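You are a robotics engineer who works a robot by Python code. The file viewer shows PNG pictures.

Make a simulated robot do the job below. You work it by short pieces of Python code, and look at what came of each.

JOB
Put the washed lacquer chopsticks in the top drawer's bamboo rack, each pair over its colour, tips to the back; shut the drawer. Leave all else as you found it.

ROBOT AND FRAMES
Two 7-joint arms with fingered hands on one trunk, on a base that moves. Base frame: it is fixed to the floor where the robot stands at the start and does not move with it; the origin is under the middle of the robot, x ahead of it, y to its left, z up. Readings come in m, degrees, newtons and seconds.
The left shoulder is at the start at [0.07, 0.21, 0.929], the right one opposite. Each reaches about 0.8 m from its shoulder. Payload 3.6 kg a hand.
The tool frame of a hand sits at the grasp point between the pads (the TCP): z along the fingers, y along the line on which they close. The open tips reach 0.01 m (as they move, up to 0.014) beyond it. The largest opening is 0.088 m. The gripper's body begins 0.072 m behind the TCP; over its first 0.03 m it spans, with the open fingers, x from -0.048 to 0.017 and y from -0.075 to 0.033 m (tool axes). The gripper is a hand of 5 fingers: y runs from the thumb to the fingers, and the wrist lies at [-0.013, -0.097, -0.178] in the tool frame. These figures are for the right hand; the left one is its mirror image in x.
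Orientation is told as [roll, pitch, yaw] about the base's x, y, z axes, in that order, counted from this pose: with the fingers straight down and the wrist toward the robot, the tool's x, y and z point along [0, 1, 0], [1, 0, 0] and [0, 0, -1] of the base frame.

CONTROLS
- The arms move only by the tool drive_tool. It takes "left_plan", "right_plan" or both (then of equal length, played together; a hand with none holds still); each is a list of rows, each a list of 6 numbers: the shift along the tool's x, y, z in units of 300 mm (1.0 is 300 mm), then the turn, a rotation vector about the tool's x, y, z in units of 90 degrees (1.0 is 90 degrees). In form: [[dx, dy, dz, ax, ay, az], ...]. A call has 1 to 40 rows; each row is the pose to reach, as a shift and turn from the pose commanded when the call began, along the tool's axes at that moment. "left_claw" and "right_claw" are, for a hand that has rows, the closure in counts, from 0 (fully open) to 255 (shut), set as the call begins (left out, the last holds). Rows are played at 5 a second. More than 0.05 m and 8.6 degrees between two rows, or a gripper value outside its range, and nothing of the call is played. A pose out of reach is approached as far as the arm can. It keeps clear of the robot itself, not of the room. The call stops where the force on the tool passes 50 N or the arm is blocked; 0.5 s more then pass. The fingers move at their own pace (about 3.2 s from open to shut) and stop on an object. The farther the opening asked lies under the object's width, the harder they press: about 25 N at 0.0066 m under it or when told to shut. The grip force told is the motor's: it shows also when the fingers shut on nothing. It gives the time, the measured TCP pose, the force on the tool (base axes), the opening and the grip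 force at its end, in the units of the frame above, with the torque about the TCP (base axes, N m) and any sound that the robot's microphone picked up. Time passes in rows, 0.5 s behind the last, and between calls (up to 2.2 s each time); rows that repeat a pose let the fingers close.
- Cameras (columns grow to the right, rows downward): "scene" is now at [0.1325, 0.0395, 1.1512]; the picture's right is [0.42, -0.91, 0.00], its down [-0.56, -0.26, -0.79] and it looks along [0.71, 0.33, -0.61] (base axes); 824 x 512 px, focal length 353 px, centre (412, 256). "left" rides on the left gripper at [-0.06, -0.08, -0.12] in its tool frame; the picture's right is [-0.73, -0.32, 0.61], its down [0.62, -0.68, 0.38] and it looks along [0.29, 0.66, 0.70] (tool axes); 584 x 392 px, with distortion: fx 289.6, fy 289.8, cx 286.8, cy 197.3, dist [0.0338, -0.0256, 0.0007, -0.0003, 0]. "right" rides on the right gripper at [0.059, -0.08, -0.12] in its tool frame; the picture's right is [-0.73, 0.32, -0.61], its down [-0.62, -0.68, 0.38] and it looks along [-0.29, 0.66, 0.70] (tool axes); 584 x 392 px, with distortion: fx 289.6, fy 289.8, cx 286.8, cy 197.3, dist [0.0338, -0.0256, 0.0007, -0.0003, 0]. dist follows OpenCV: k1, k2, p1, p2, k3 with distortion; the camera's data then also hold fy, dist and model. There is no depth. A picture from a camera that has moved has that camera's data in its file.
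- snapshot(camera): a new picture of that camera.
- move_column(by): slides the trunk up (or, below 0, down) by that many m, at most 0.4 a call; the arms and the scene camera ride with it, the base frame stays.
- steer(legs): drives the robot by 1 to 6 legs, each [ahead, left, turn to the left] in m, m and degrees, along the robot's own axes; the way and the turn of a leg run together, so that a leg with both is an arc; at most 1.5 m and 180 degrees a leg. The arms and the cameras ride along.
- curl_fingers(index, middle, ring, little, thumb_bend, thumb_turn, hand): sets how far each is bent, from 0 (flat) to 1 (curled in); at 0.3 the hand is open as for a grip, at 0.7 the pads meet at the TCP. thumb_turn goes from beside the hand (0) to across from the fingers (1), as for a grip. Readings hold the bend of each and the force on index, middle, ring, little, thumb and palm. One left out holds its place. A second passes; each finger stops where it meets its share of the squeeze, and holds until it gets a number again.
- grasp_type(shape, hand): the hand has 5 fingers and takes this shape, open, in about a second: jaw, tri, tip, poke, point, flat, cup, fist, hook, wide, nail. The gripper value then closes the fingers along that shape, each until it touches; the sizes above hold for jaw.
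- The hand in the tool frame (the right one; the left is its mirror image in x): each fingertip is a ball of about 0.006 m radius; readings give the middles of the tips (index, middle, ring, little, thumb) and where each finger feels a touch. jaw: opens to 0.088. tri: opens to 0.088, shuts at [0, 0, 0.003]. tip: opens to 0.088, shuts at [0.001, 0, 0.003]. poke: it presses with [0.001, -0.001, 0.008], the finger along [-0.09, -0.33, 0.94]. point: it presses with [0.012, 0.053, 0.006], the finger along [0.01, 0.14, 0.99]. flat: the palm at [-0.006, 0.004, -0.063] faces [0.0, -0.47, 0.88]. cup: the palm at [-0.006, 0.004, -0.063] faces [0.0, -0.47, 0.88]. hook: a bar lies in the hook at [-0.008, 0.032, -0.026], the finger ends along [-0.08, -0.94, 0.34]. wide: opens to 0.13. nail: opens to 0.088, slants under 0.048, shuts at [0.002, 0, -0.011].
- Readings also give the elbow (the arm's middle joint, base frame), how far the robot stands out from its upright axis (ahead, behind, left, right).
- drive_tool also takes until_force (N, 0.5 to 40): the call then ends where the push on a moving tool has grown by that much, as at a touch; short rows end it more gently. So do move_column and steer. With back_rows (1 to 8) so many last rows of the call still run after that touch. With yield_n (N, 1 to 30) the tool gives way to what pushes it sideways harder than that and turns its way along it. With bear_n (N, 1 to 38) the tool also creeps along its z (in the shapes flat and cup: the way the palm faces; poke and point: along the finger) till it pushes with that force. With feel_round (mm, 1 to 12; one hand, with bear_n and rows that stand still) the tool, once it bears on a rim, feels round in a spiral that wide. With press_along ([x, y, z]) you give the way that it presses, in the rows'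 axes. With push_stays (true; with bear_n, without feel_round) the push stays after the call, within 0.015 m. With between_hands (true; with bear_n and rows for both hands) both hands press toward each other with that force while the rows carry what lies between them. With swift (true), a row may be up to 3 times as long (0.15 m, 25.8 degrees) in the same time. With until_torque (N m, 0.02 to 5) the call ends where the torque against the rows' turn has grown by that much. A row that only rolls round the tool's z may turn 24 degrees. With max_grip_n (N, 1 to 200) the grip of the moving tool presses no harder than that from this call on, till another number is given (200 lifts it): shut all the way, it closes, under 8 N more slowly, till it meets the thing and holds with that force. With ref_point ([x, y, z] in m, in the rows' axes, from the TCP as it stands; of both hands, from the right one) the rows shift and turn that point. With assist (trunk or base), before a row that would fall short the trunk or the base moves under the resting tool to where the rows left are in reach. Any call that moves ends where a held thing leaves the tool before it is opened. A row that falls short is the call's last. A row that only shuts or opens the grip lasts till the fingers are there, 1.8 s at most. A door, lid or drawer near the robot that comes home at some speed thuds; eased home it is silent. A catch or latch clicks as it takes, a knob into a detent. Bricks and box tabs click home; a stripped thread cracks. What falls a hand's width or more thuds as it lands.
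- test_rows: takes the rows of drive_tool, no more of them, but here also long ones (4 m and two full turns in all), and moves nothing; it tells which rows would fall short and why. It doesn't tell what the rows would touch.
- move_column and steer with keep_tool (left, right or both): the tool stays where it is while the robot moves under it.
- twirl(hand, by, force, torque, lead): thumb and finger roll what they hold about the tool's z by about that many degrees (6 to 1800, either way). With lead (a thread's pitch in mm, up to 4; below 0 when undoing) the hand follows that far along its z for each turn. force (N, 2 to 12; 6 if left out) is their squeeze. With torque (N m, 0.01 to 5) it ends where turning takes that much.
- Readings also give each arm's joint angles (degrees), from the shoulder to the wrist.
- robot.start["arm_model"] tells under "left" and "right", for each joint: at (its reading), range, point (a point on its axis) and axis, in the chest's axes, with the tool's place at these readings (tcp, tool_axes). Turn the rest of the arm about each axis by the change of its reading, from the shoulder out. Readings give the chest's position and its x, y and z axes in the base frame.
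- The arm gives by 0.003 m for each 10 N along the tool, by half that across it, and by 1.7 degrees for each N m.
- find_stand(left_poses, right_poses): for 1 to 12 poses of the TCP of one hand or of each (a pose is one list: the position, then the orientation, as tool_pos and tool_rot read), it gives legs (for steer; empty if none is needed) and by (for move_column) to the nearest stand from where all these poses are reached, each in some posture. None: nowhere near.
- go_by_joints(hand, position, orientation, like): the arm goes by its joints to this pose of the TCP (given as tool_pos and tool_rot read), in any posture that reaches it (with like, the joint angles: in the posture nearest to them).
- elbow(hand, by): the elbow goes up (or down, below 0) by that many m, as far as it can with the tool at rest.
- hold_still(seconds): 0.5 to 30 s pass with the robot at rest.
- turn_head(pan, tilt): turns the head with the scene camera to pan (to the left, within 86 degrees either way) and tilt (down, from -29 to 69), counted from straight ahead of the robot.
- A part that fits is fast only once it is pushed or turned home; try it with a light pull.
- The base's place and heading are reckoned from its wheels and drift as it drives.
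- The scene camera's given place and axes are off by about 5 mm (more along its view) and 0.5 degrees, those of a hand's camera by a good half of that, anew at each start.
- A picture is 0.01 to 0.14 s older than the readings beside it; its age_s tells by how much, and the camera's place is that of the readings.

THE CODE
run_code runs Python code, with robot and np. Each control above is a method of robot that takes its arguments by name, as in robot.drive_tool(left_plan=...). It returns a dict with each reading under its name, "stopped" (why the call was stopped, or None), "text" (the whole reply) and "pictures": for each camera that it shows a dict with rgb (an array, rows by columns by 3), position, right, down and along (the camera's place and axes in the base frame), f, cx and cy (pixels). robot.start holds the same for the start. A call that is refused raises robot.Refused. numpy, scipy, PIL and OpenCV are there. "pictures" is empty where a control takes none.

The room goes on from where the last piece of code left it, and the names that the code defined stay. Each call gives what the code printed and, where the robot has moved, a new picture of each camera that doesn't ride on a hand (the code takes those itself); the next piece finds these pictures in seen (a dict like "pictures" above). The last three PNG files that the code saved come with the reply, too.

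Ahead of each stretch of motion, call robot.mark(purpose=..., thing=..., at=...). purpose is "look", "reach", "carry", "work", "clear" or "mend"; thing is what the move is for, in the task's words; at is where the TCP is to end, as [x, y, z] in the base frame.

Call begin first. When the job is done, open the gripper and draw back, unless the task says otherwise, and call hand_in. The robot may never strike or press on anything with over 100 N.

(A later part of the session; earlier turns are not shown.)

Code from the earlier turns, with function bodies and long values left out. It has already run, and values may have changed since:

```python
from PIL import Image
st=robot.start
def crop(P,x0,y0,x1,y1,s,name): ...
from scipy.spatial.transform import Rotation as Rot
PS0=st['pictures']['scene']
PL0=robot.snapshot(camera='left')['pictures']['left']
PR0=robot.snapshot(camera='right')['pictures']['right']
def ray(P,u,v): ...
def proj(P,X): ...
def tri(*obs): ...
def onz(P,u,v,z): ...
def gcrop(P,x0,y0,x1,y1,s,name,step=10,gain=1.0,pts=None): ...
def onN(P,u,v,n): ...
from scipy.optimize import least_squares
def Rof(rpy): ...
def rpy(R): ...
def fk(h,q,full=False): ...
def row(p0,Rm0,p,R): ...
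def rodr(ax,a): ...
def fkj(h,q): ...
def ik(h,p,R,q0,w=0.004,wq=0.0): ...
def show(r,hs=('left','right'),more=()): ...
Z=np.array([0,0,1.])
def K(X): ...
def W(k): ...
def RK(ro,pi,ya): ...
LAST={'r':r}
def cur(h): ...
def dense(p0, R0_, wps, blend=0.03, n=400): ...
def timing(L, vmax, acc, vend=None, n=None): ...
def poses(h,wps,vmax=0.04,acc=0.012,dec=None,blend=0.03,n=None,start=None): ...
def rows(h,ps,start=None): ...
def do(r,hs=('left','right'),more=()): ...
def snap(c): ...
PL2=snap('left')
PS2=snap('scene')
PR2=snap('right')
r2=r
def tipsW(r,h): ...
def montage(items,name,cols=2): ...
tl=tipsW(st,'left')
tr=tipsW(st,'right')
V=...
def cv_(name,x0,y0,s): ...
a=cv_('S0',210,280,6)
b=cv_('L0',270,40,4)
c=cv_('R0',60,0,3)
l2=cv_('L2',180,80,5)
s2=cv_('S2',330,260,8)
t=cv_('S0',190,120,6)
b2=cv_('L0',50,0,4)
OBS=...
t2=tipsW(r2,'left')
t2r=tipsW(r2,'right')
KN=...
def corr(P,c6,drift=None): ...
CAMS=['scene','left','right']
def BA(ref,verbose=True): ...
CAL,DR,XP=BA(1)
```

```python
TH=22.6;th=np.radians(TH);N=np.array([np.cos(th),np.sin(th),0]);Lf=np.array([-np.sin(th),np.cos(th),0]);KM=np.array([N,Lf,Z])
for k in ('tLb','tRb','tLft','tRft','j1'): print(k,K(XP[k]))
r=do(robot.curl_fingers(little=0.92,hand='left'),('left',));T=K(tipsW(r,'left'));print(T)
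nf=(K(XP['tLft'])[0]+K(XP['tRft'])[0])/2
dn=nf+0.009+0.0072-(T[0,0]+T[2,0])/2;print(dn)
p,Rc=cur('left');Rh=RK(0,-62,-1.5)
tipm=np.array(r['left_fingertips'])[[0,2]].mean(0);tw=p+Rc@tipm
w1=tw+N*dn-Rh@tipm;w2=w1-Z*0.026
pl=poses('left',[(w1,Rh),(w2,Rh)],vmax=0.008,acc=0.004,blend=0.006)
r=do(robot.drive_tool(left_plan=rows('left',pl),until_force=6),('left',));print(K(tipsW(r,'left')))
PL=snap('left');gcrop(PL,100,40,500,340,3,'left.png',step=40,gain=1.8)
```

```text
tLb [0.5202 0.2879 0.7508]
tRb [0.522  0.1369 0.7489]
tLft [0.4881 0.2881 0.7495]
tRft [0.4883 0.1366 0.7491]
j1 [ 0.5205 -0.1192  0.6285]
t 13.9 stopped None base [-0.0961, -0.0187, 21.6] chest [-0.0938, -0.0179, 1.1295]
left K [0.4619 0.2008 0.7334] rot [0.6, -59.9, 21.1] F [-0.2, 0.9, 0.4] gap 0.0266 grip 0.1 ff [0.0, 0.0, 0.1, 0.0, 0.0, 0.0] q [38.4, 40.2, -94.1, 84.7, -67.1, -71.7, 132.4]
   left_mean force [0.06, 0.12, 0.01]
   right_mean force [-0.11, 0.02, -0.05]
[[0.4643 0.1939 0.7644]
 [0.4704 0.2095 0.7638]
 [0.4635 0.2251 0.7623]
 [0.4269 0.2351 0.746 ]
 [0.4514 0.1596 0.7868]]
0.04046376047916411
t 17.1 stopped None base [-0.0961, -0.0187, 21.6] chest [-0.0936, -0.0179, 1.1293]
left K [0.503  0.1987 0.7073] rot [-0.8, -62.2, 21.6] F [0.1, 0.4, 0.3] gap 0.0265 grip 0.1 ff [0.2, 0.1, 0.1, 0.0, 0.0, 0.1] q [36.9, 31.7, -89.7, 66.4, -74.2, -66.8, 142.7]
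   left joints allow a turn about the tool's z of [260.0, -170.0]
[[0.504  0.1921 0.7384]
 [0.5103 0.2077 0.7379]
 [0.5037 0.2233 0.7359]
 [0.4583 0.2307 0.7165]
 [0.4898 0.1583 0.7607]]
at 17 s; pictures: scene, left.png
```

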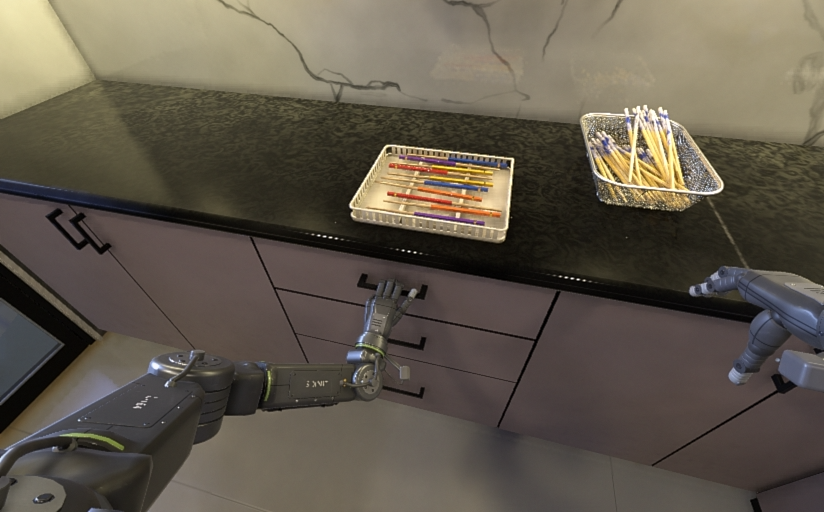

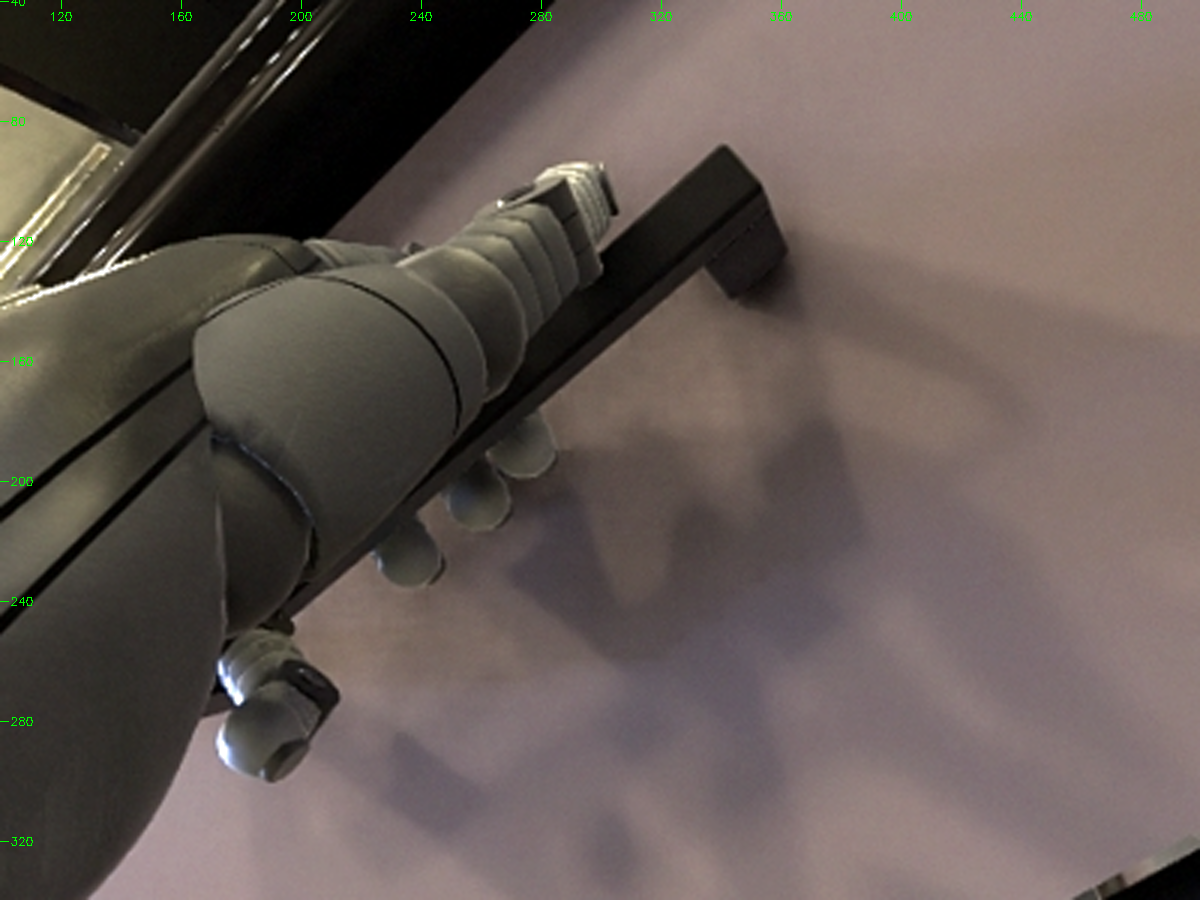

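```python
PL3=PL;r3=r
p,Rc=cur('left');goal=p-N*0.25
robot.mark(purpose='work',thing='top drawer',at=list(goal))
pl=poses('left',[(goal,Rc)],vmax=0.014,acc=0.002)
r=do(robot.drive_tool(left_plan=rows('left',pl)),('left',));print(K(tipsW(r,'left')))
PS=snap('scene');gcrop(PS,160,210,600,470,3,'a.png',gain=1.4,step=20)
PR=snap('right');gcrop(PR,0,0,584,392,2,'right.png',step=40)
```

```text
t 22.3 stopped None base [-0.0961, -0.0187, 21.6] chest [-0.0945, -0.0187, 1.1297]
left K [0.2535 0.1983 0.7069] rot [-0.8, -61.9, 21.5] F [1.7, 2.2, 0.4] gap 0.0278 grip 1.6 ff [2.0, 0.0, 1.0, 0.0, 0.0, 0.0] q [-16.4, 40.4, -53.5, 99.6, -107.4, -68.1, 130.9]
   left_touch [[-0.0067, 0.0276, -0.0179], None, [0.0249, 0.0359, -0.0237], None, None]
   left joints allow a turn about the tool's z of [90.0, -160.0]
[[0.2553 0.1926 0.7384]
 [0.261  0.2073 0.7374]
 [0.2549 0.2226 0.737 ]
 [0.209  0.2304 0.7164]
 [0.2405 0.158  0.7604]]
at 22 s; pictures: scene, a.png, right.png
```

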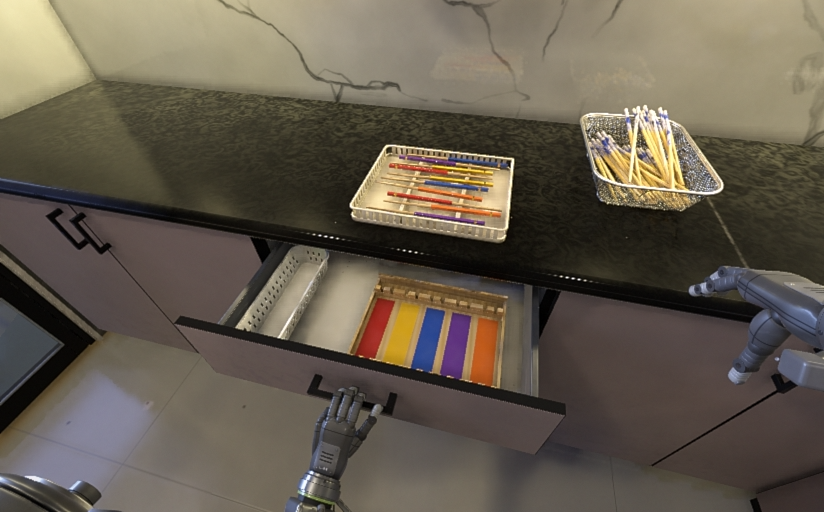

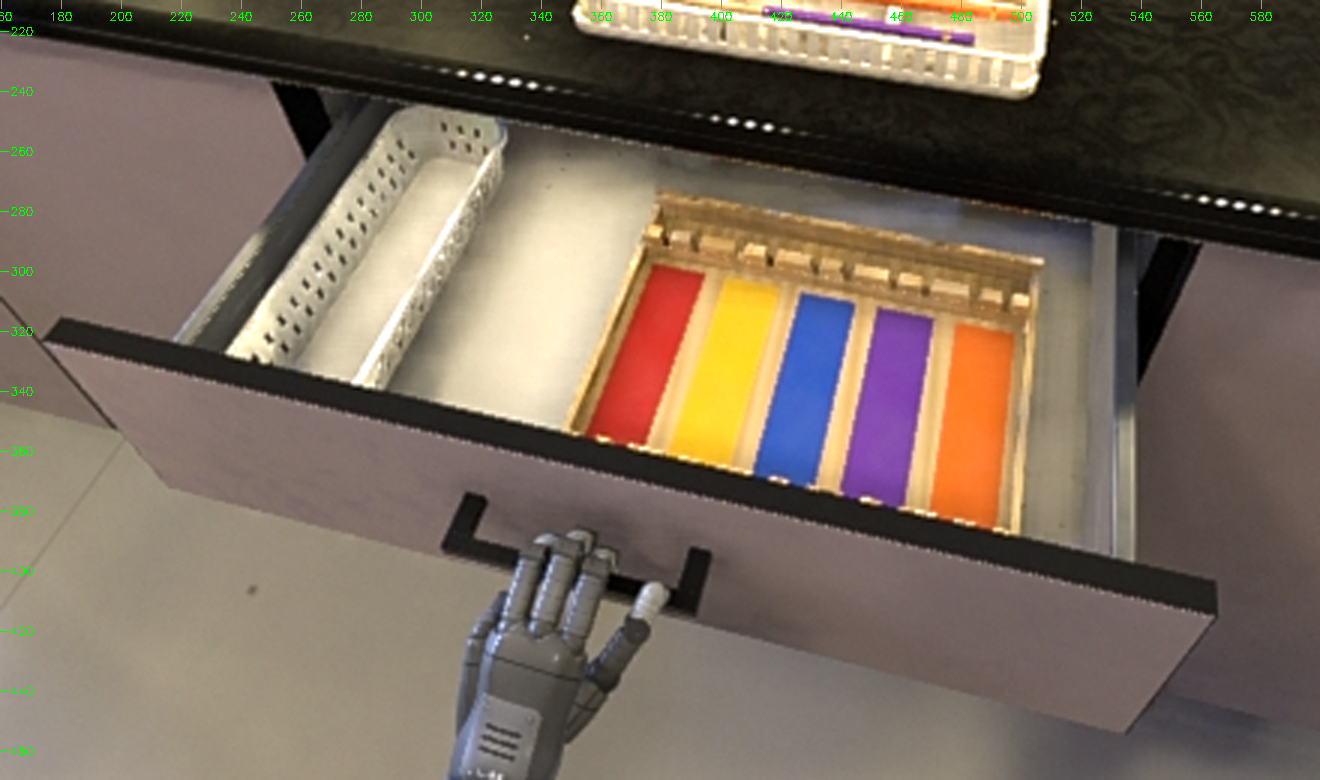

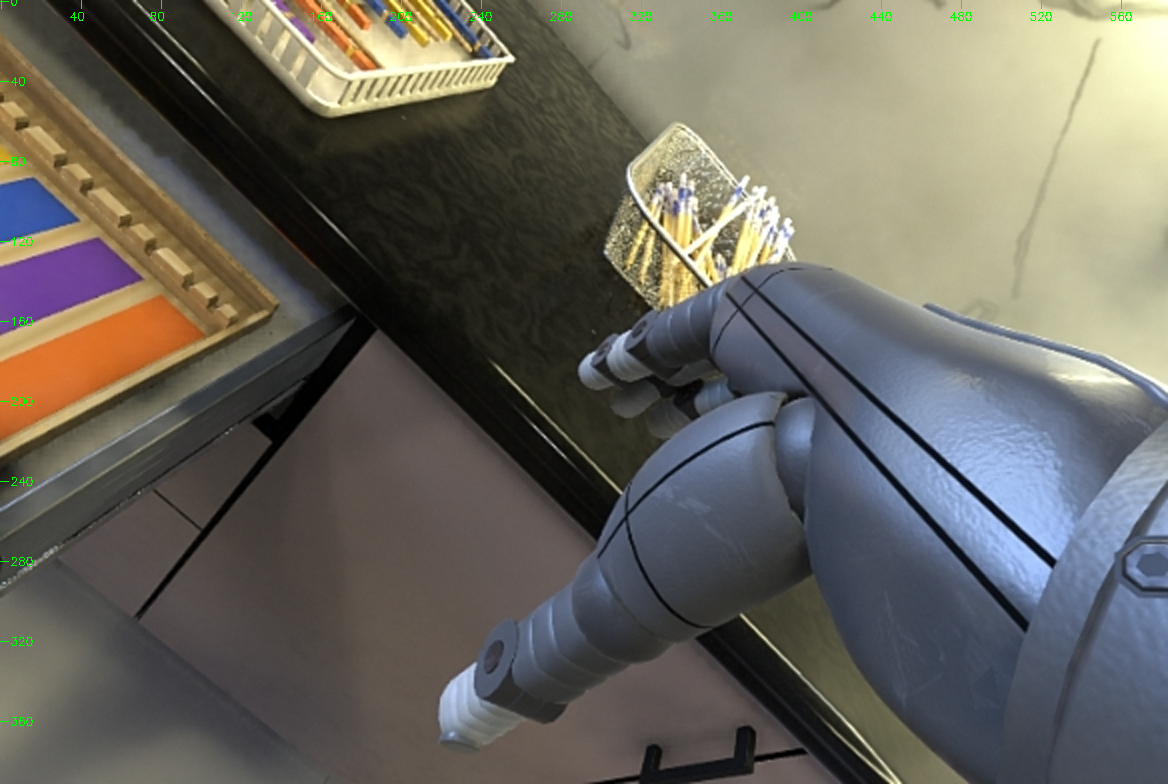

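```python
PS4=PS;PR4=PR;r4=r
gcrop(PS4,365,262,520,335,9,'a.png',gain=1.4,step=10)
gcrop(PR4,0,10,150,190,7,'b.png',gain=1.8,step=10)
montage([(PS4,380,140,525,245,7,1.0),(PR4,120,0,265,65,7,1.2)],'c.png',1)
```

```text
at 22 s; pictures: a.png, b.png, c.png
```

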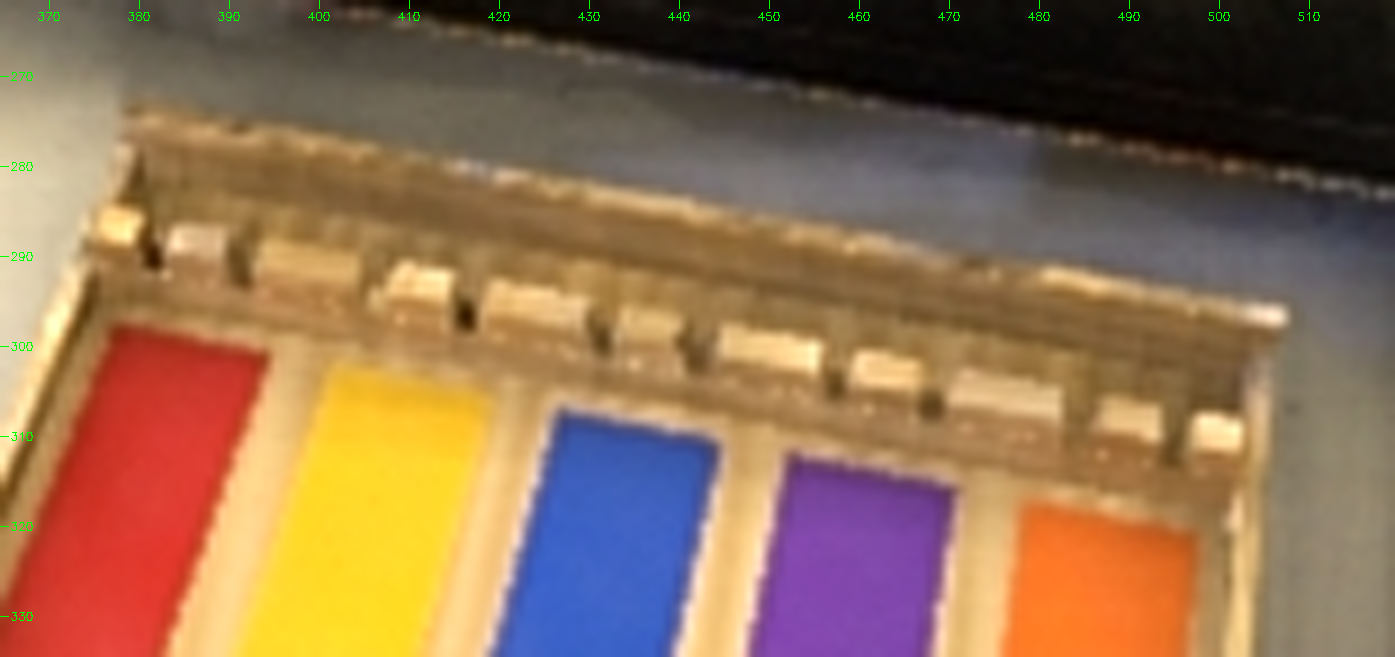

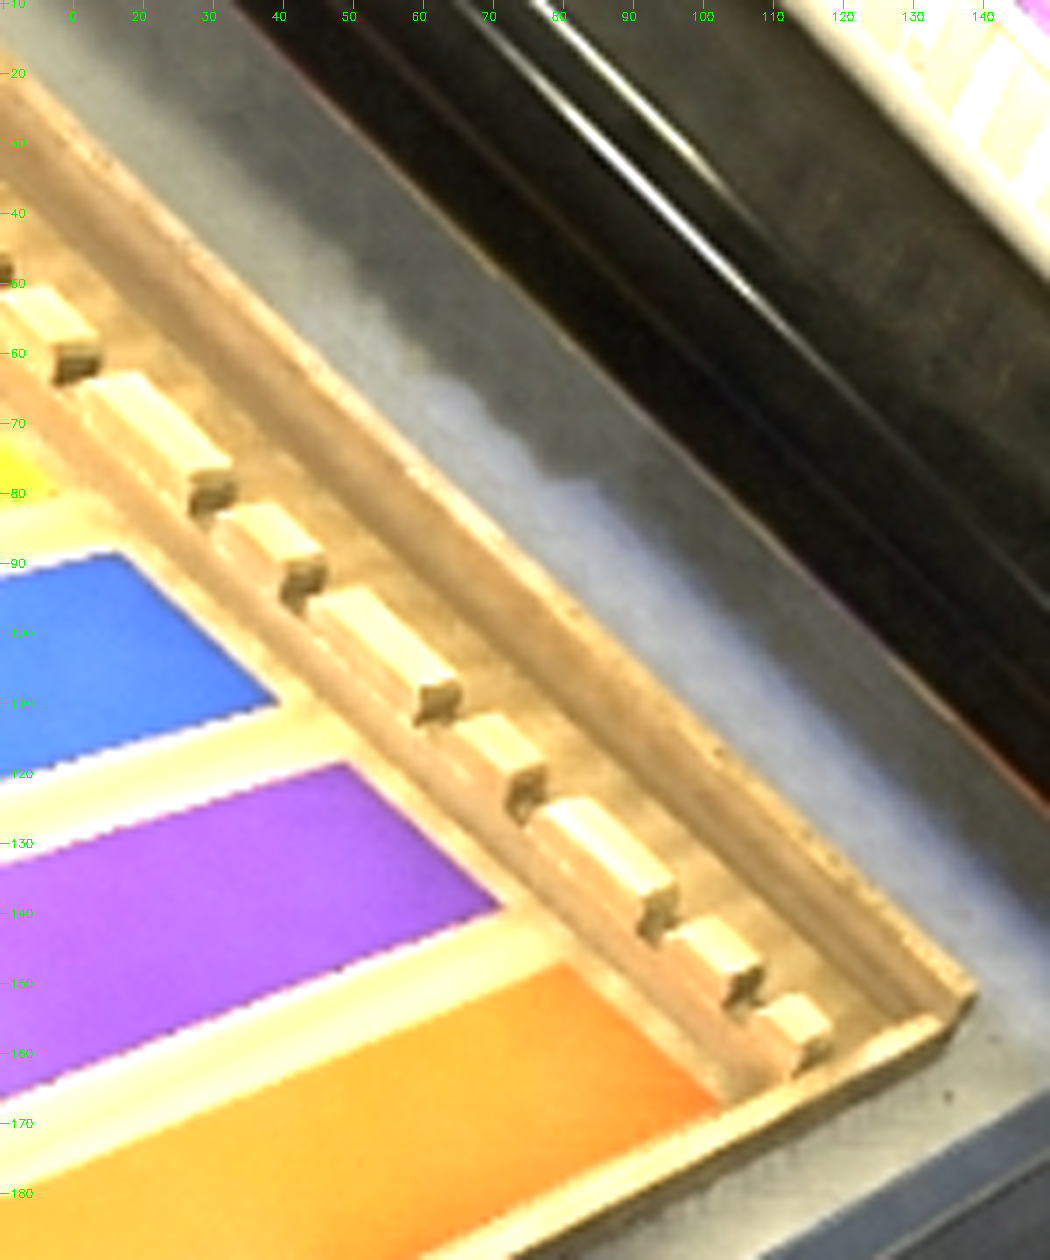

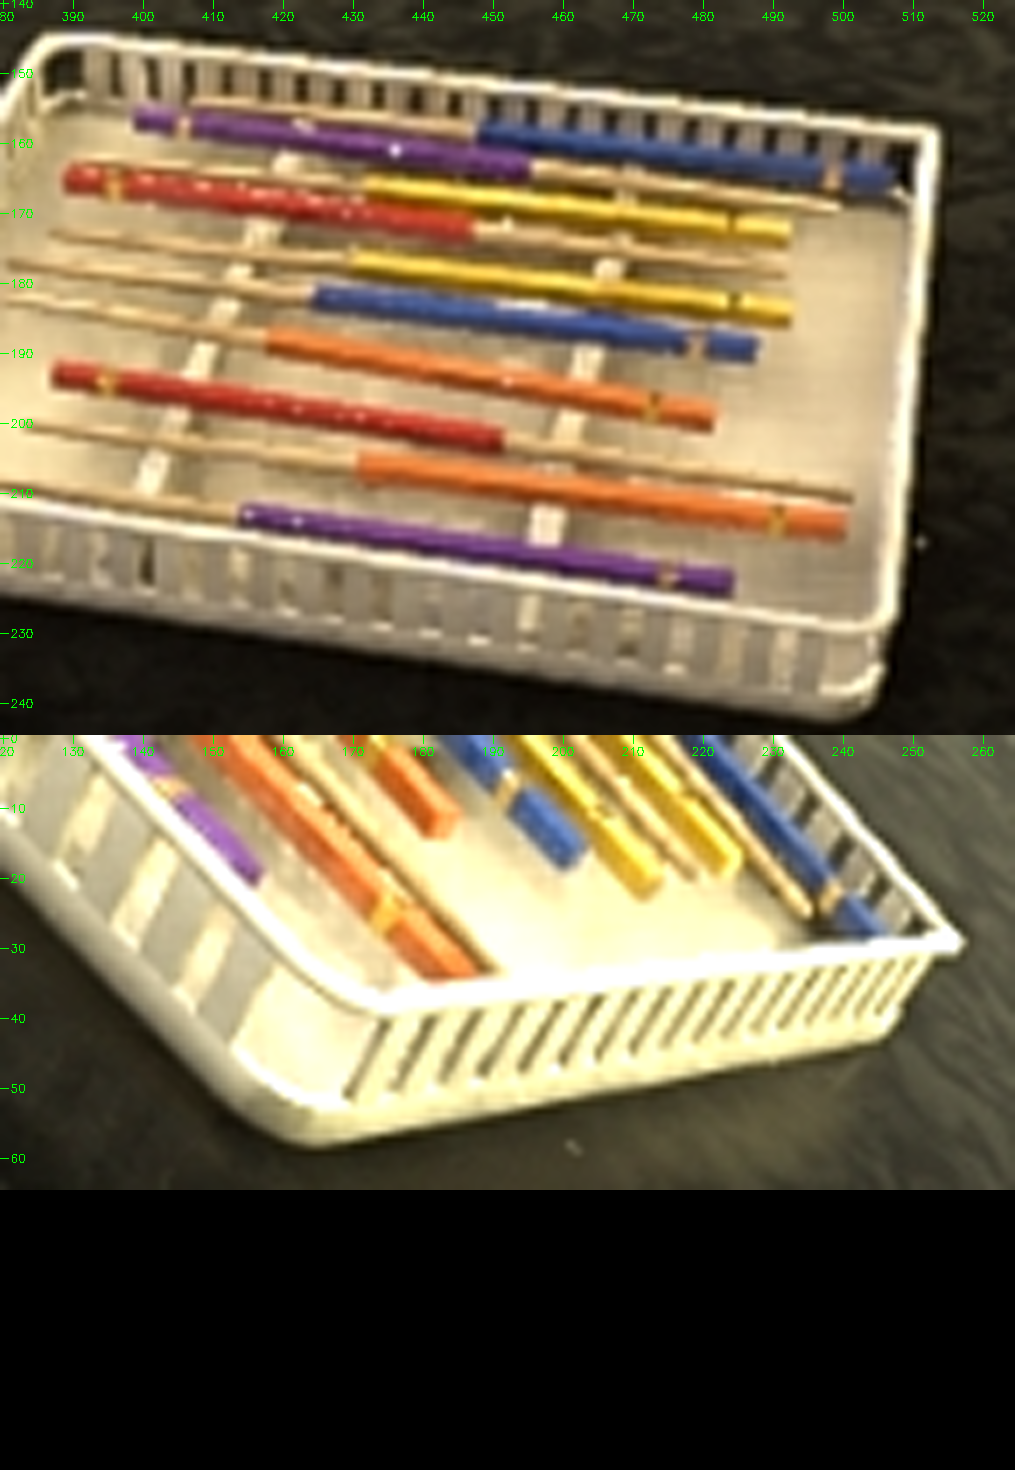

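```python
V.update({'S4':(PS4,'scene',1),'R4':(PR4,'right',1),'L3':(PL3,'left',1)})
s=cv_('S4',365,262,9);q=cv_('R4',0,10,7);s5=cv_('S4',380,140,7);q5=lambda x,y,sg=.7:('R4',120+x/7-.5,(y-735)/7-.5,sg);l3=cv_('L3',100,40,3)
OBS['tRft'].append(l3(723,143));OBS['tRfb'].append(l3(763,187))
OBS.update({'blueL':[s(557,408),q(118,550)],'blueR':[s(722,441),q(282,704)],'purL':[s(789,452),q(347,760)],'purR':[s(960,486),q(505,907)],'orL':[s(1023,500),q(567,961)],
'rackBR':[s(1287,310,1),q(978,990,1)],'tooth10':[s(1218,432),q(794,1017)],'tooth7':[s(886,371),q(500,742)],'tooth6':[s(771,347),q(395,638)],'tooth3':[s(422,282),q(52,316)],
'ring0':[s5(668,575),q5(175,790),t(1130,514,1)],'ring1':[s5(779,521),q5(388,912),t(1257,454)],'ring4':[s5(696,346),q5(508,790),t(1163,315)],'ring5':[s5(735,307),q5(601,816),t(1200,281)],'ring9':[s5(832,175),q5(829,897),t(1300,171)],
'ring6':[s5(115,184),t(522,241),b2(199,267)],'ring8':[s5(183,125),t(607,186),b2(203,222)]})
CAL,DR,XP=BA(1)
for k in list(XP)[12:]: print(k,K(XP[k]))
def C_(P,cn): return corr(P,CAL[cn])
S4=C_(PS4,'scene');R4=C_(PR4,'right');L2=C_(PL2,'left');L0=corr(PL0,CAL['left'],DR[0])
def line_nz(*obs):
    A=[];B=[]
    for P,u,v in obs:
        o,d=ray(P,u,v);o=K(o);d=K(d);nn=np.array([d[2],-d[0]]);nn/=np.linalg.norm(nn);A.append(nn);B.append(nn@o[[0,2]])
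    return np.linalg.lstsq(np.array(A),np.array(B),rcond=None)[0]
print('counter lower edge',line_nz((S4,*s(900,104)[1:3]),(R4,*q(640,410)[1:3]),(L2,350,60)))
a4=cv_('S4',160,210,3)
for xy in((42,340),(1217,616),(168,488),(1127,733)): print(K(onN(S4,*a4(*xy)[1:3],0.273)))
for xy in((602,439),(778,480),(1010,533)): print('front teeth',K(onz(S4,*a4(*xy)[1:3],XP['tooth7'][2])))
```

```text
rms 0.3488756943293617 max 1.5652867093461624
scene [-3.4537  1.3525  1.5857] [-0.3867 -0.465   0.4469] sd [2.3984 1.6195 1.1862] [0.1573 0.182  0.1351]
left [-2.3307  4.6959  3.4543] [-0.0812 -0.0297 -0.1603] sd [0.8221 0.8488 1.2274] [0.2028 0.1941 0.2094]
right [-1.4062 -0.7908  1.4389] [-0.0982 -0.1259 -0.0603] sd [1.1844 1.3484 1.767 ] [0.1859 0.1705 0.1499]
{0: (array([ 1.0734, -2.5949]), np.float64(0.05862810805374138))}
j1 [ 0.5206 -0.119   0.6276]
j2 [ 0.52   -0.119   0.4113]
j3 [ 0.5225 -0.1205  0.0642]
red [0.7584 0.2894 0.8835]
pur [0.8045 0.2773 0.8834]
blueL [0.5218 0.1389 0.6689]
blueR [0.5222 0.0956 0.6681]
purL [0.5219 0.0783 0.6695]
purR [0.5207 0.0345 0.6708]
orL [0.5218 0.0186 0.6696]
rackBR [ 0.5727 -0.0384  0.6986]
tooth10 [ 0.5322 -0.0245  0.6966]
tooth7 [0.5338 0.0574 0.6946]
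tooth6 [0.5349 0.0868 0.6945]
tooth3 [0.5357 0.1782 0.6925]
ring0 [0.5934 0.0595 0.8841]
ring1 [0.624  0.0309 0.884 ]
ring4 [0.7098 0.0647 0.8821]
ring5 [0.7337 0.0554 0.8833]
ring9 [0.822  0.0311 0.8819]
ring6 [0.7593 0.2711 0.8826]
ring8 [0.8035 0.2585 0.8829]
counter lower edge [0.5177 0.8115]
[0.273  0.5381 0.8225]
[ 0.273  -0.115   0.8229]
[0.273  0.5406 0.6373]
[ 0.273  -0.1154  0.6417]
front teeth [0.3538 0.2376 0.6946]
front teeth [0.3534 0.1165 0.6946]
front teeth [ 0.3536 -0.0321  0.6946]
at 22 s; pictures: none, as the robot has not moved
```

```python
bx,by,bh=LAST['r']['robot x, y, heading'];Rb=rodr([0,0,1],np.radians(bh))
def B(x,y,z): return np.array([bx,by,0])+Rb@np.array([x,y,z])
print(K([bx,by,0]))
for z in (0.62,0.7,0.8,0.9):
    Rt=Rof([0,-20,bh-90])
    ps=poses('left',[(B(0.25,0.0,z),Rt)],vmax=0.045,acc=0.045)
    n0=len(ps);xs=np.arange(0.23,-0.2,-0.02)
    ps+=[(B(x,0,z),Rt) for x in xs]
    tx=robot.test_rows(left_plan=rows('left',ps))['text']
    print(z,n0,tx[:330])
```

```text
[-0.0959  0.0197  0.    ]
0.62 13 left hand would fall short: row 26, 27, 28, 29, 30, 31, 32, 33, 34, 35 (row 26: the arm would meet the robot's body; short by 0.023 m and 0.0 degrees; no clear posture reaches the last pose from here; it does with the base 0.1 m ahead and 0.0 to the left; with assist the robot looks for a place from which the rows are in reach)

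0.7 13 left hand would fall short: row 25, 26, 27, 28, 29, 30, 31, 32, 33, 34, 35 (row 25: the arm would meet the robot's body; short by 0.004 m and 0.0 degrees; no clear posture reaches the last pose from here; it does with the base 0.1 m ahead and 0.0 to the left; with assist the robot looks for a place from which the rows are in rea
0.8 13 left hand would fall short: row 17, 18, 19, 20, 21, 22, 23, 24, 25, 26, 27, 28, 29, 30, 31, 32, 33, 34, 35 (row 17: joint 4 at its end (1 is at the shoulder); short by 0.016 m and 0.0 degrees; no clear posture reaches the last pose from here; it does with the base 0.1 m ahead and 0.0 to the left; with assist the robot looks for 
0.9 13 left hand would fall short: row 9, 10, 11, 12, 13, 14, 15, 16, 17, 18, 19, 20, 21, 22, 23, 24, 25, 26, 27, 28, 29, 30, 31, 32, 33, 34, 35 (row 9: joint 4 at its end (1 is at the shoulder); short by 0.019 m and 6.0 degrees; no clear posture reaches the last pose from here; it does with the base 0.1 m ahead and 0.0 to the left; it
at 22 s; pictures: scene
```

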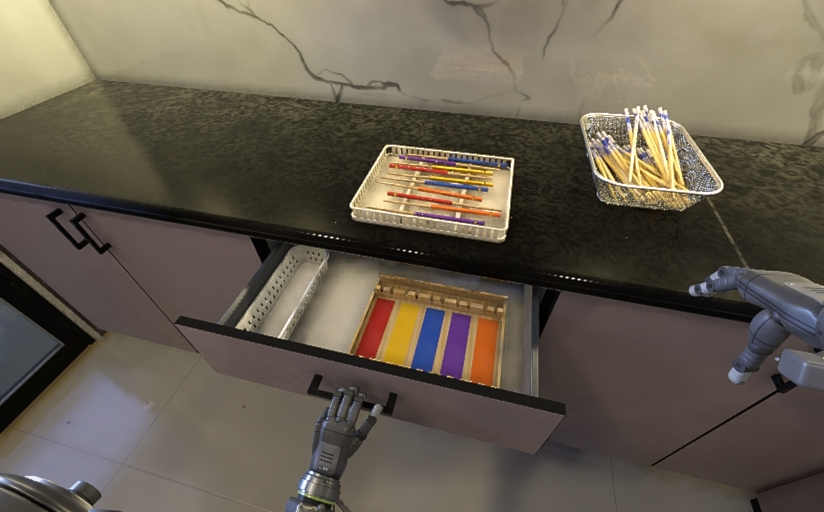

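```python
p,Rc=cur('left');goal=p-N*0.075
robot.mark(purpose='work',thing='top drawer',at=list(goal))
pl=poses('left',[(goal,Rc)],vmax=0.005,acc=0.003)
r=do(robot.drive_tool(left_plan=rows('left',pl),until_force=14),('left',));print(K(tipsW(r,'left')))
PS5=snap('scene');gcrop(PS5,160,210,600,470,3,'a.png',gain=1.4,step=20)
PR5=snap('right');gcrop(PR5,0,0,584,392,2,'right.png',step=40)
```

```text
t 26.0 stopped None base [-0.0961, -0.0187, 21.6] chest [-0.0948, -0.019, 1.1295]
left K [0.1799 0.1994 0.7069] rot [-0.8, -61.9, 21.5] F [2.9, 1.9, 0.6] gap 0.0272 grip 1.6 ff [2.4, 0.0, 0.9, 0.0, 0.0, 0.0] q [-31.6, 37.8, -46.0, 101.4, -119.6, -69.8, 134.6]
   left_touch [[-0.0074, 0.028, -0.0182], None, [0.025, 0.0358, -0.0235], None, None]
   left joints allow a turn about the tool's z of [150.0, -100.0]
[[0.1818 0.1932 0.7382]
 [0.1875 0.2083 0.7374]
 [0.1813 0.2236 0.737 ]
 [0.1354 0.2314 0.7164]
 [0.1669 0.159  0.7604]]
at 26 s; pictures: scene, a.png, right.png
```

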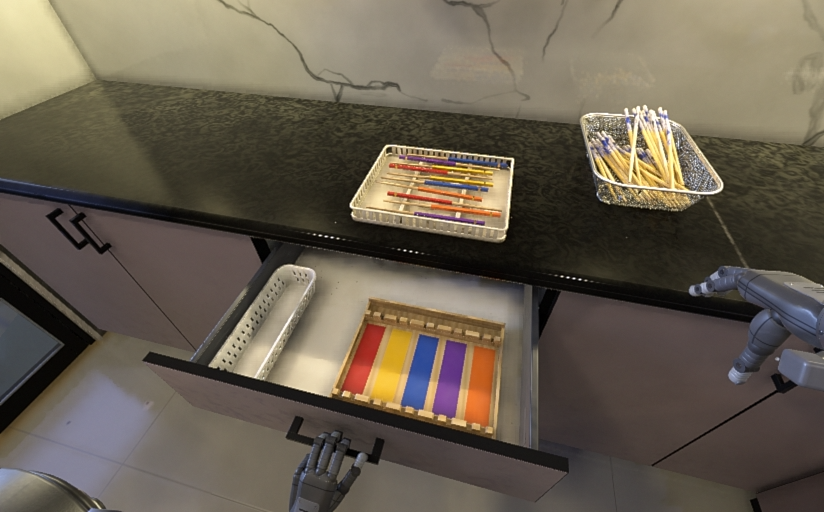

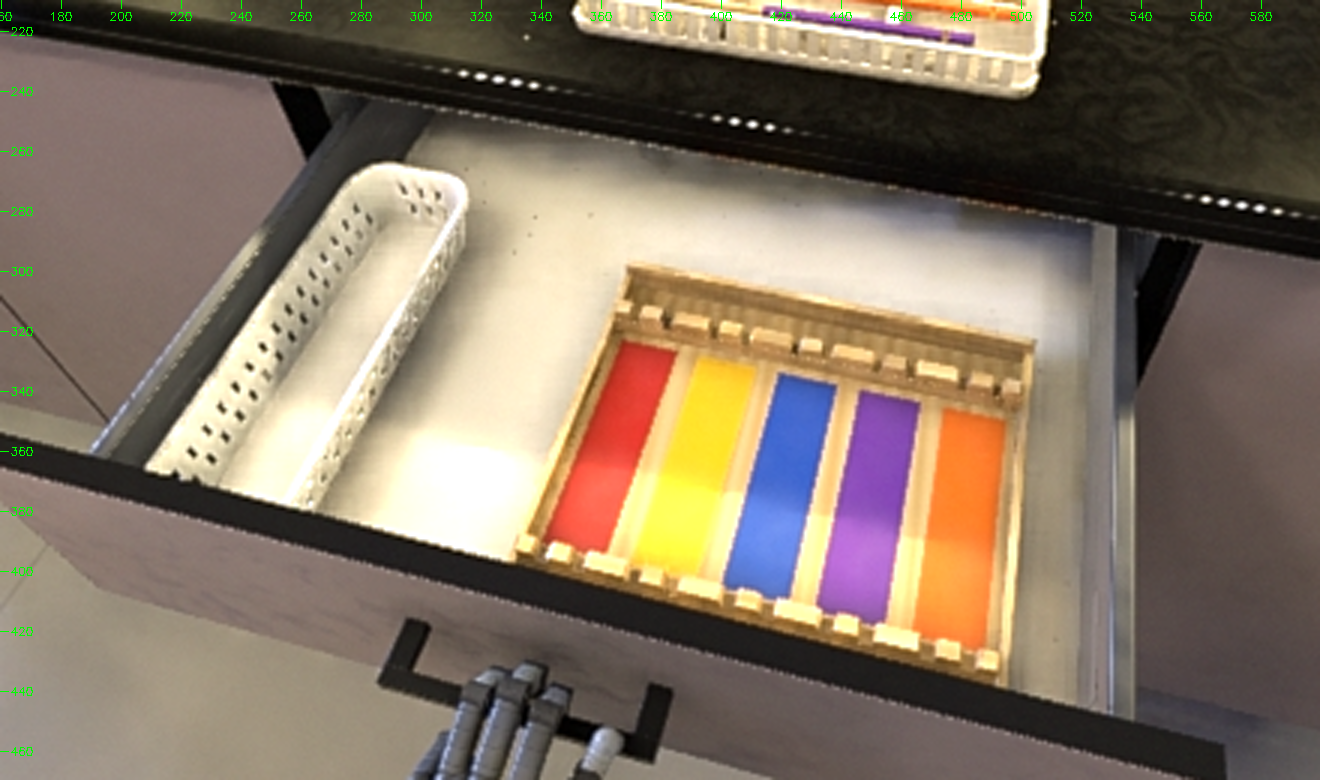

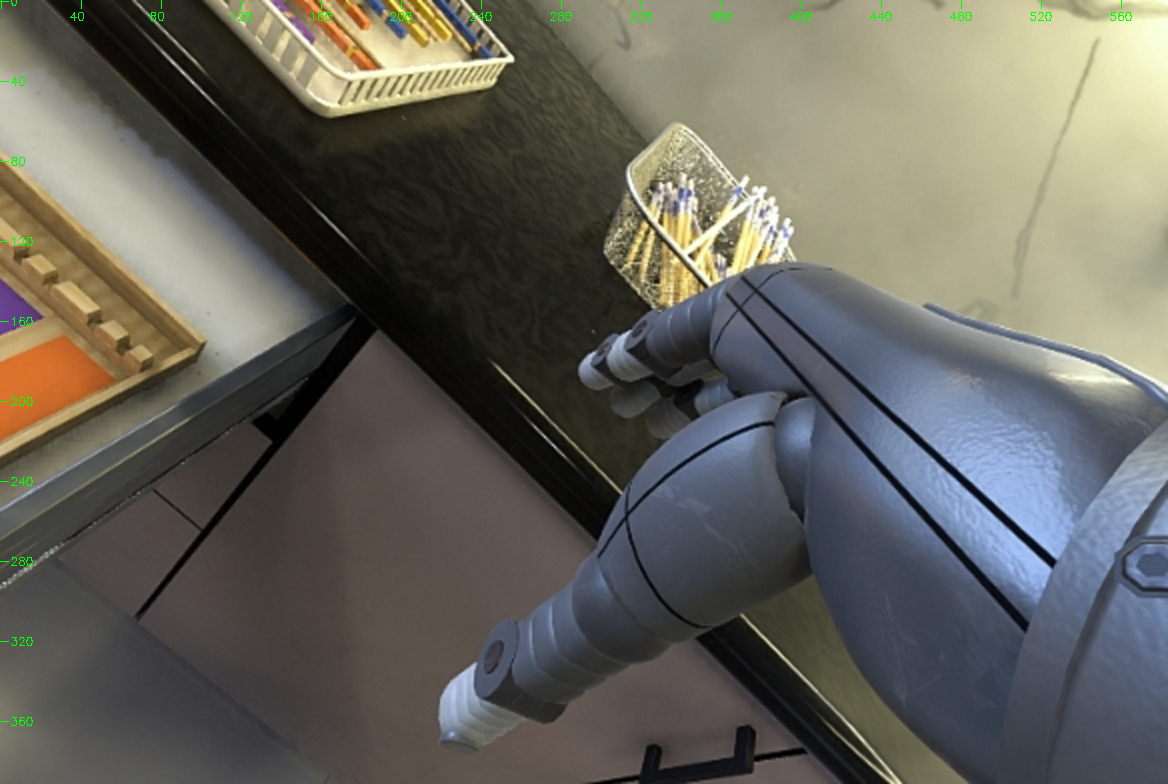

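```python
import time
LP=[('near',[0.593,0.14,0.884],0),('nearup',[0.593,0.14,0.93],0),('mid',[0.71,0.145,0.92],0),('far',[0.822,0.115,0.884],0),('upO',[0.35,-0.015,0.9],-90),('putO',[0.35,-0.015,0.693],-90),('upY',[0.35,0.19,0.9],-90),('putY',[0.35,0.19,0.693],-90)]
RP=[('near',[0.648,0.16,0.884],0),('nearup',[0.648,0.16,0.93],0),('far',[0.804,0.175,0.884],0),('upR',[0.35,0.25,0.9],90),('putR',[0.35,0.25,0.693],90),('upP',[0.35,0.045,0.9],90),('putP',[0.35,0.045,0.693],90)]
t0=time.time()
for nb,lb,zc in [(0.13,0.15,1.25),(0.13,0.15,1.29),(0.15,0.15,1.27),(0.15,0.15,1.31),(0.15,0.07,1.30)]:
    print(nb,lb,zc)
    for h,PP in(('left',LP),('right',RP)):
        out=[]
        for nm,p,ya in PP:
            res=[ik(h,np.array(p)-[nb,lb,zc],Rof([0,0,ya]),q0) for q0 in ([20,30,0,90,0,0,0],[60,60,-70,90,60*(1 if h=='left' else -1),0,0])]
            q,e,ea,mg,pts=min(res,key=lambda x:x[1]*3000-x[3])
            out.append(f"{nm}:{e*1000:.0f}mm m{mg:.0f}")
            if (nb,zc)==(0.15,1.27): print('    ',h,nm,q.round(),(pts[3]+[nb,lb,zc]).round(2))
        print('  ',h,out)
print(time.time()-t0)
```

```text
0.13 0.15 1.25
   left ['near:0mm m11', 'nearup:0mm m12', 'mid:0mm m19', 'far:4mm m7', 'upO:0mm m25', 'putO:0mm m27', 'upY:0mm m2', 'putY:0mm m41']
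   right ['near:0mm m14', 'nearup:0mm m15', 'far:0mm m18', 'upR:0mm m17', 'putR:0mm m38', 'upP:2mm m0', 'putP:0mm m40']
0.13 0.15 1.29
   left ['near:0mm m10', 'nearup:0mm m11', 'mid:0mm m19', 'far:15mm m7', 'upO:0mm m25', 'putO:0mm m24', 'upY:0mm m8', 'putY:0mm m47']
   right ['near:0mm m14', 'nearup:0mm m14', 'far:1mm m10', 'upR:0mm m23', 'putR:0mm m35', 'upP:0mm m6', 'putP:0mm m50']
0.15 0.15 1.27
     left near [  83.   12. -123.  107.   33.  -72.  118.] [0.52 0.4  1.22]
     left nearup [  94.   10. -126.  112.   41.  -70.  122.] [0.53 0.39 1.28]
     left mid [  81.   15. -109.   87.   41.  -64.   92.] [0.52 0.41 1.21]
     left far [ 65. -10. -81.  28.  37. -48.  54.] [0.49 0.28 1.15]
     left upO [  56.    4. -105.  116.   34.  -58.   31.] [0.47 0.35 1.09]
     left putO [ 13.   3. -81.  76.  26. -40. -20.] [0.29 0.35 0.97]
     left upY [ 37.  51. -90. 142.  36. -54.   1.] [0.35 0.58 1.1 ]
     left putY [  5.  36. -70. 100.  43. -35. -40.] [0.25 0.52 1.01]
   left ['near:0mm m9', 'nearup:0mm m11', 'mid:0mm m17', 'far:0mm m13', 'upO:0mm m23', 'putO:0mm m26', 'upY:0mm m2', 'putY:0mm m44']
     right near [  78.   14. -115.   96.   34.  -68.  105.] [ 0.51 -0.11  1.2 ]
     right nearup [  89.   13. -120.  101.   42.  -67.  108.] [ 0.52 -0.11  1.25]
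     right far [ 65.  -1. -85.  44.  35. -54.  62.] [ 0.5  -0.02  1.14]
     right upR [  55.   16. -106.  126.   31.  -58.   29.] [ 0.46 -0.12  1.09]
     right putR [ 10.  14. -78.  86.  29. -40. -24.] [ 0.28 -0.11  0.97]
     right upP [ 24.  66. -77. 144.  46. -48. -16.] [ 0.29 -0.33  1.13]
     right putP [  3.  45. -67. 101.  54. -31. -51.] [ 0.24 -0.26  1.04]
   right ['near:0mm m13', 'nearup:0mm m14', 'far:0mm m22', 'upR:0mm m18', 'putR:0mm m37', 'upP:0mm m0', 'putP:0mm m43']
0.15 0.15 1.31
   left ['near:0mm m7', 'nearup:0mm m9', 'mid:0mm m18', 'far:8mm m7', 'upO:0mm m24', 'putO:0mm m22', 'upY:0mm m9', 'putY:0mm m50']
   right ['near:0mm m12', 'nearup:0mm m13', 'far:0mm m16', 'upR:0mm m24', 'putR:0mm m34', 'upP:0mm m7', 'putP:0mm m53']
0.15 0.07 1.3
   left ['near:0mm m8', 'nearup:0mm m8', 'mid:0mm m19', 'far:0mm m28', 'upO:0mm m20', 'putO:0mm m37', 'upY:0mm m5', 'putY:0mm m51']
   right ['near:0mm m12', 'nearup:0mm m12', 'far:18mm m0', 'upR:0mm m23', 'putR:0mm m20', 'upP:0mm m8', 'putP:0mm m48']
2.116563320159912
at 26 s; pictures: none, as the robot has not moved
```

```python
p,Rc=cur('left')
robot.mark(purpose='clear',thing='top drawer handle',at=list(p+Z*0.14))
r=do(robot.move_column(by=0.14))
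wl=(B(0.40,0.24,1.0),RK(0,-15,-30));wr=(B(0.38,-0.32,1.0),RK(0,-15,35))
p,Rc=cur('left')
pl=poses('left',[(p+Z*0.06+N*0.015,RK(0,-45,-10)),wl])
print(robot.test_rows(left_plan=rows('left',pl))['text'])
def chest(r=None):
    r=r or LAST['r'];return np.array(r['chest position']),np.array(r['chest axes']).T
def ikw(h,p,R,q0=None,**k):
    c,A=chest();q,e,ea,mg,pts=ik(h,A.T@(p-c),A.T@R,LAST['r'][h+'_joint angles'] if q0 is None else q0,**k);return q,e,ea,mg,K(pts@A.T+c)[[3,5]]
print(ikw('right',*wr,[20,30,-50,90,30,-40,40]));print(ikw('left',*wl,[20,30,-50,90,30,-40,40]))
print(K(tri((corr(PS0,CAL['scene'],DR[0]),492,93),(S4,582,116))[0]),K(tri((corr(PS0,CAL['scene'],DR[0]),528,171),(S4,601,203))[0]))
```

```text
t 28.2 stopped None base [-0.0961, -0.0187, 21.6] chest [-0.0955, -0.0193, 1.2692]
left K [0.1783 0.1983 0.847 ] rot [-0.7, -62.2, 21.6] F [0.0, -0.4, 0.5] gap 0.0265 grip 0.0 ff [0.0, 0.0, 0.1, 0.0, 0.1, 0.0] q [-31.8, 37.6, -45.7, 101.1, -120.1, -69.9, 135.0]
right K [ 0.3261 -0.2276  1.1407] rot [0.0, -9.8, 31.5] F [-0.8, -0.1, -0.1] gap 0.0876 grip 0.0 ff [0.1, 0.0, 0.1, 0.0, 0.0, 0.0] q [126.8, 82.2, -120.5, 143.4, -121.7, 61.9, -119.7]
every row is in reach
left fingertips at the last pose, as now bent (base frame): [[0.211, 0.342, 1.021], [0.217, 0.357, 1.016], [0.213, 0.373, 1.019], [0.168, 0.385, 1.04], [0.214, 0.307, 1.044]]
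(array([-34.467 ,  51.6778,  29.7832, 128.6497,  79.9838, -52.7299, -26.5911]), np.float64(6.250754641555365e-05), np.float64(0.00509940169910046), np.float64(15.350255229707699), array([[-0.115 , -0.4418,  1.1066],
       [ 0.1714, -0.3974,  1.1467]]))
(array([ 16.3253,  89.4366, -45.9808, 137.4542,  25.5352, -27.2051,  52.5491]), np.float64(8.995040993102515e-05), np.float64(0.009185039610132763), np.float64(6.545753747612366), array([[0.0076, 0.5327, 1.2532],
       [0.1937, 0.3334, 1.1467]]))
[ 1.0101 -0.1572  0.9395] [ 0.709  -0.1863  0.8876]
at 28 s; pictures: scene
```

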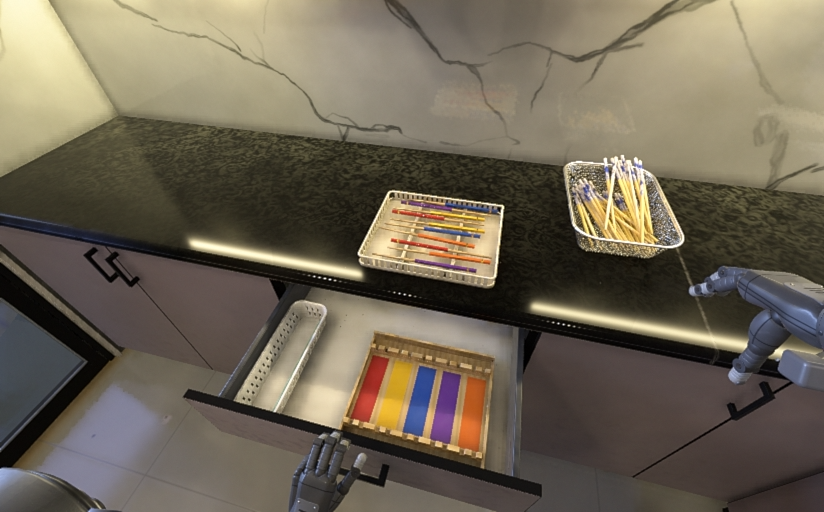

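```python
PS6=seen['scene'];PR6=snap('right')
wl=(B(0.46,0.22,0.99),RK(0,-15,-25));wr=(B(0.43,-0.26,0.99),RK(0,-20,30))
p,Rc=cur('left')
pl=poses('left',[(p+Z*0.06+N*0.02,RK(0,-48,-6)),wl])
tx=robot.test_rows(left_plan=rows('left',pl))['text'];print(tx)
qr=ikw('right',*wr,[40,20,-80,100,30,-50,50]);print(qr)
if tx.startswith('every'):
    robot.mark(purpose='reach',thing='lacquer chopsticks',at=list(wl[0]))
    r=do(robot.drive_tool(left_plan=rows('left',pl)),('left',),('left_elbow',))
    robot.mark(purpose='reach',thing='lacquer chopsticks',at=list(wr[0]))
    try:
        r=do(robot.go_by_joints(hand='right',position=[float(x) for x in wr[0]],orientation=[float(x) for x in rpy(wr[1])],like=[float(x) for x in qr[0]]),more=('right_elbow','stands out'))
    except robot.Refused as e: print(e)
```

```text
every row is in reach
left fingertips at the last pose, as now bent (base frame): [[0.275, 0.347, 1.01], [0.28, 0.363, 1.005], [0.274, 0.378, 1.009], [0.229, 0.387, 1.03], [0.281, 0.313, 1.034]]
(array([ 15.2111,  87.5281, -45.7536, 129.0675,  24.0571, -16.7648,  49.9732]), np.float64(4.6836576616921904e-05), np.float64(0.0049358924956049354), np.float64(14.932479487578973), array([[-0.0071, -0.4999,  1.2408],
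       [ 0.2044, -0.3347,  1.124 ]]))
t 31.1 stopped None base [-0.0961, -0.0187, 21.6] chest [-0.0945, -0.0176, 1.269]
left K [0.3693 0.2308 0.9909] rot [0.1, -14.8, -2.4] F [0.3, -0.8, 0.7] gap 0.0265 grip 0.0 ff [0.0, 0.0, 0.0, 0.0, 0.0, 0.0] q [22.1, 71.2, -43.2, 129.4, 32.3, -42.3, 41.6]
   left joints allow a turn about the tool's z of [220.0, -40.0]
left_elbow [-0.151, 0.4912, 1.17]
t 34.4 stopped None base [-0.0961, -0.0187, 21.6] chest [-0.0945, -0.0178, 1.2694]
left K [0.3694 0.2308 0.9906] rot [0.1, -14.8, -2.4] F [0.2, -0.1, -0.4] gap 0.0265 grip 0.0 ff [0.0, 0.0, 0.0, 0.1, 0.0, 0.1] q [22.6, 71.4, -43.9, 129.4, 32.0, -42.1, 42.0]
right K [ 0.3304 -0.2466  0.9902] rot [0.1, -20.2, 52.3] F [0.3, -0.8, 0.2] gap 0.0877 grip 0.1 ff [0.1, 0.0, 0.1, 0.1, 0.0, 0.0] q [13.8, 88.3, -44.9, 129.4, 21.2, -16.1, 53.1]
right_elbow [0.1847, -0.4633, 1.2432]
stands out [0.519, 0.267, 0.568, 0.583]
at 34 s; pictures: scene
```

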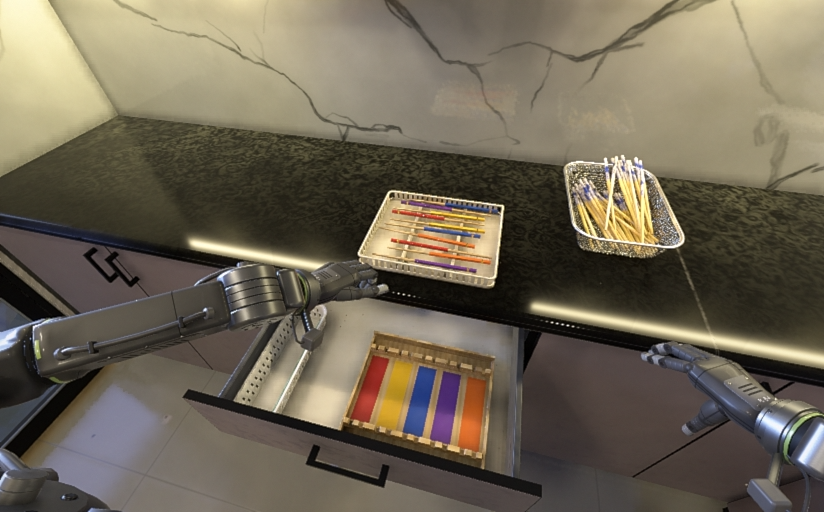

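```python
PS7=seen['scene'];PL7=snap('left');PR7=snap('right');r7=r
for z in (0.66,0.74,0.82,0.88):
    Rt=Rof([0,-40,bh-100])
    ps=poses('left',[(B(0.25,-0.02,z),Rt)],vmax=0.045,acc=0.045)
    n0=len(ps);xs=np.arange(0.235,-0.1,-0.015)
    ps+=[(B(x,-0.02,z),Rt) for x in xs]
    tx=robot.test_rows(left_plan=rows('left',ps))['text']
    i=tx.find('(row');k=int(tx[i+5:].split(':')[0]) if i>0 else None
    print(z,n0,xs[k-n0-1] if k else None,tx[i:i+120])
def PW(p,ya): return [float(x) for x in W(p)]+[0,0,ya+TH]
print(robot.find_stand(left_poses=[PW(p,ya) for _,p,ya in LP if _ in('near','far','putO','putY')],right_poses=[PW(p,ya) for _,p,ya in RP if _ in('near','far','putR','putP')])['text'])
gcrop(PL7,0,0,584,392,2,'left.png',step=40);gcrop(PR7,0,0,584,392,2,'right.png',step=40)
```

```text
0.66 11 -0.02000000000000024 (row 29: the arm would meet the robot's body; short by 0.016 m and 0.0 degrees; no clear posture reaches the last pose f
0.74 11 -0.02000000000000024 (row 29: the arm would meet the robot's body; short by 0.016 m and 0.0 degrees; no clear posture reaches the last pose f
0.82 11 -0.02000000000000024 (row 29: the arm would meet the robot's body; short by 0.017 m and 0.0 degrees; no clear posture reaches the last pose f
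0.88 11 -0.02000000000000024 (row 29: the arm would meet the robot's body; short by 0.012 m and 0.0 degrees; no clear posture reaches the last pose f
legs: [[0.3, 0.0, 0.0], [0.0, 0.0, 15.0]]
by: -0.1
at 34 s; pictures: scene, left.png, right.png
```

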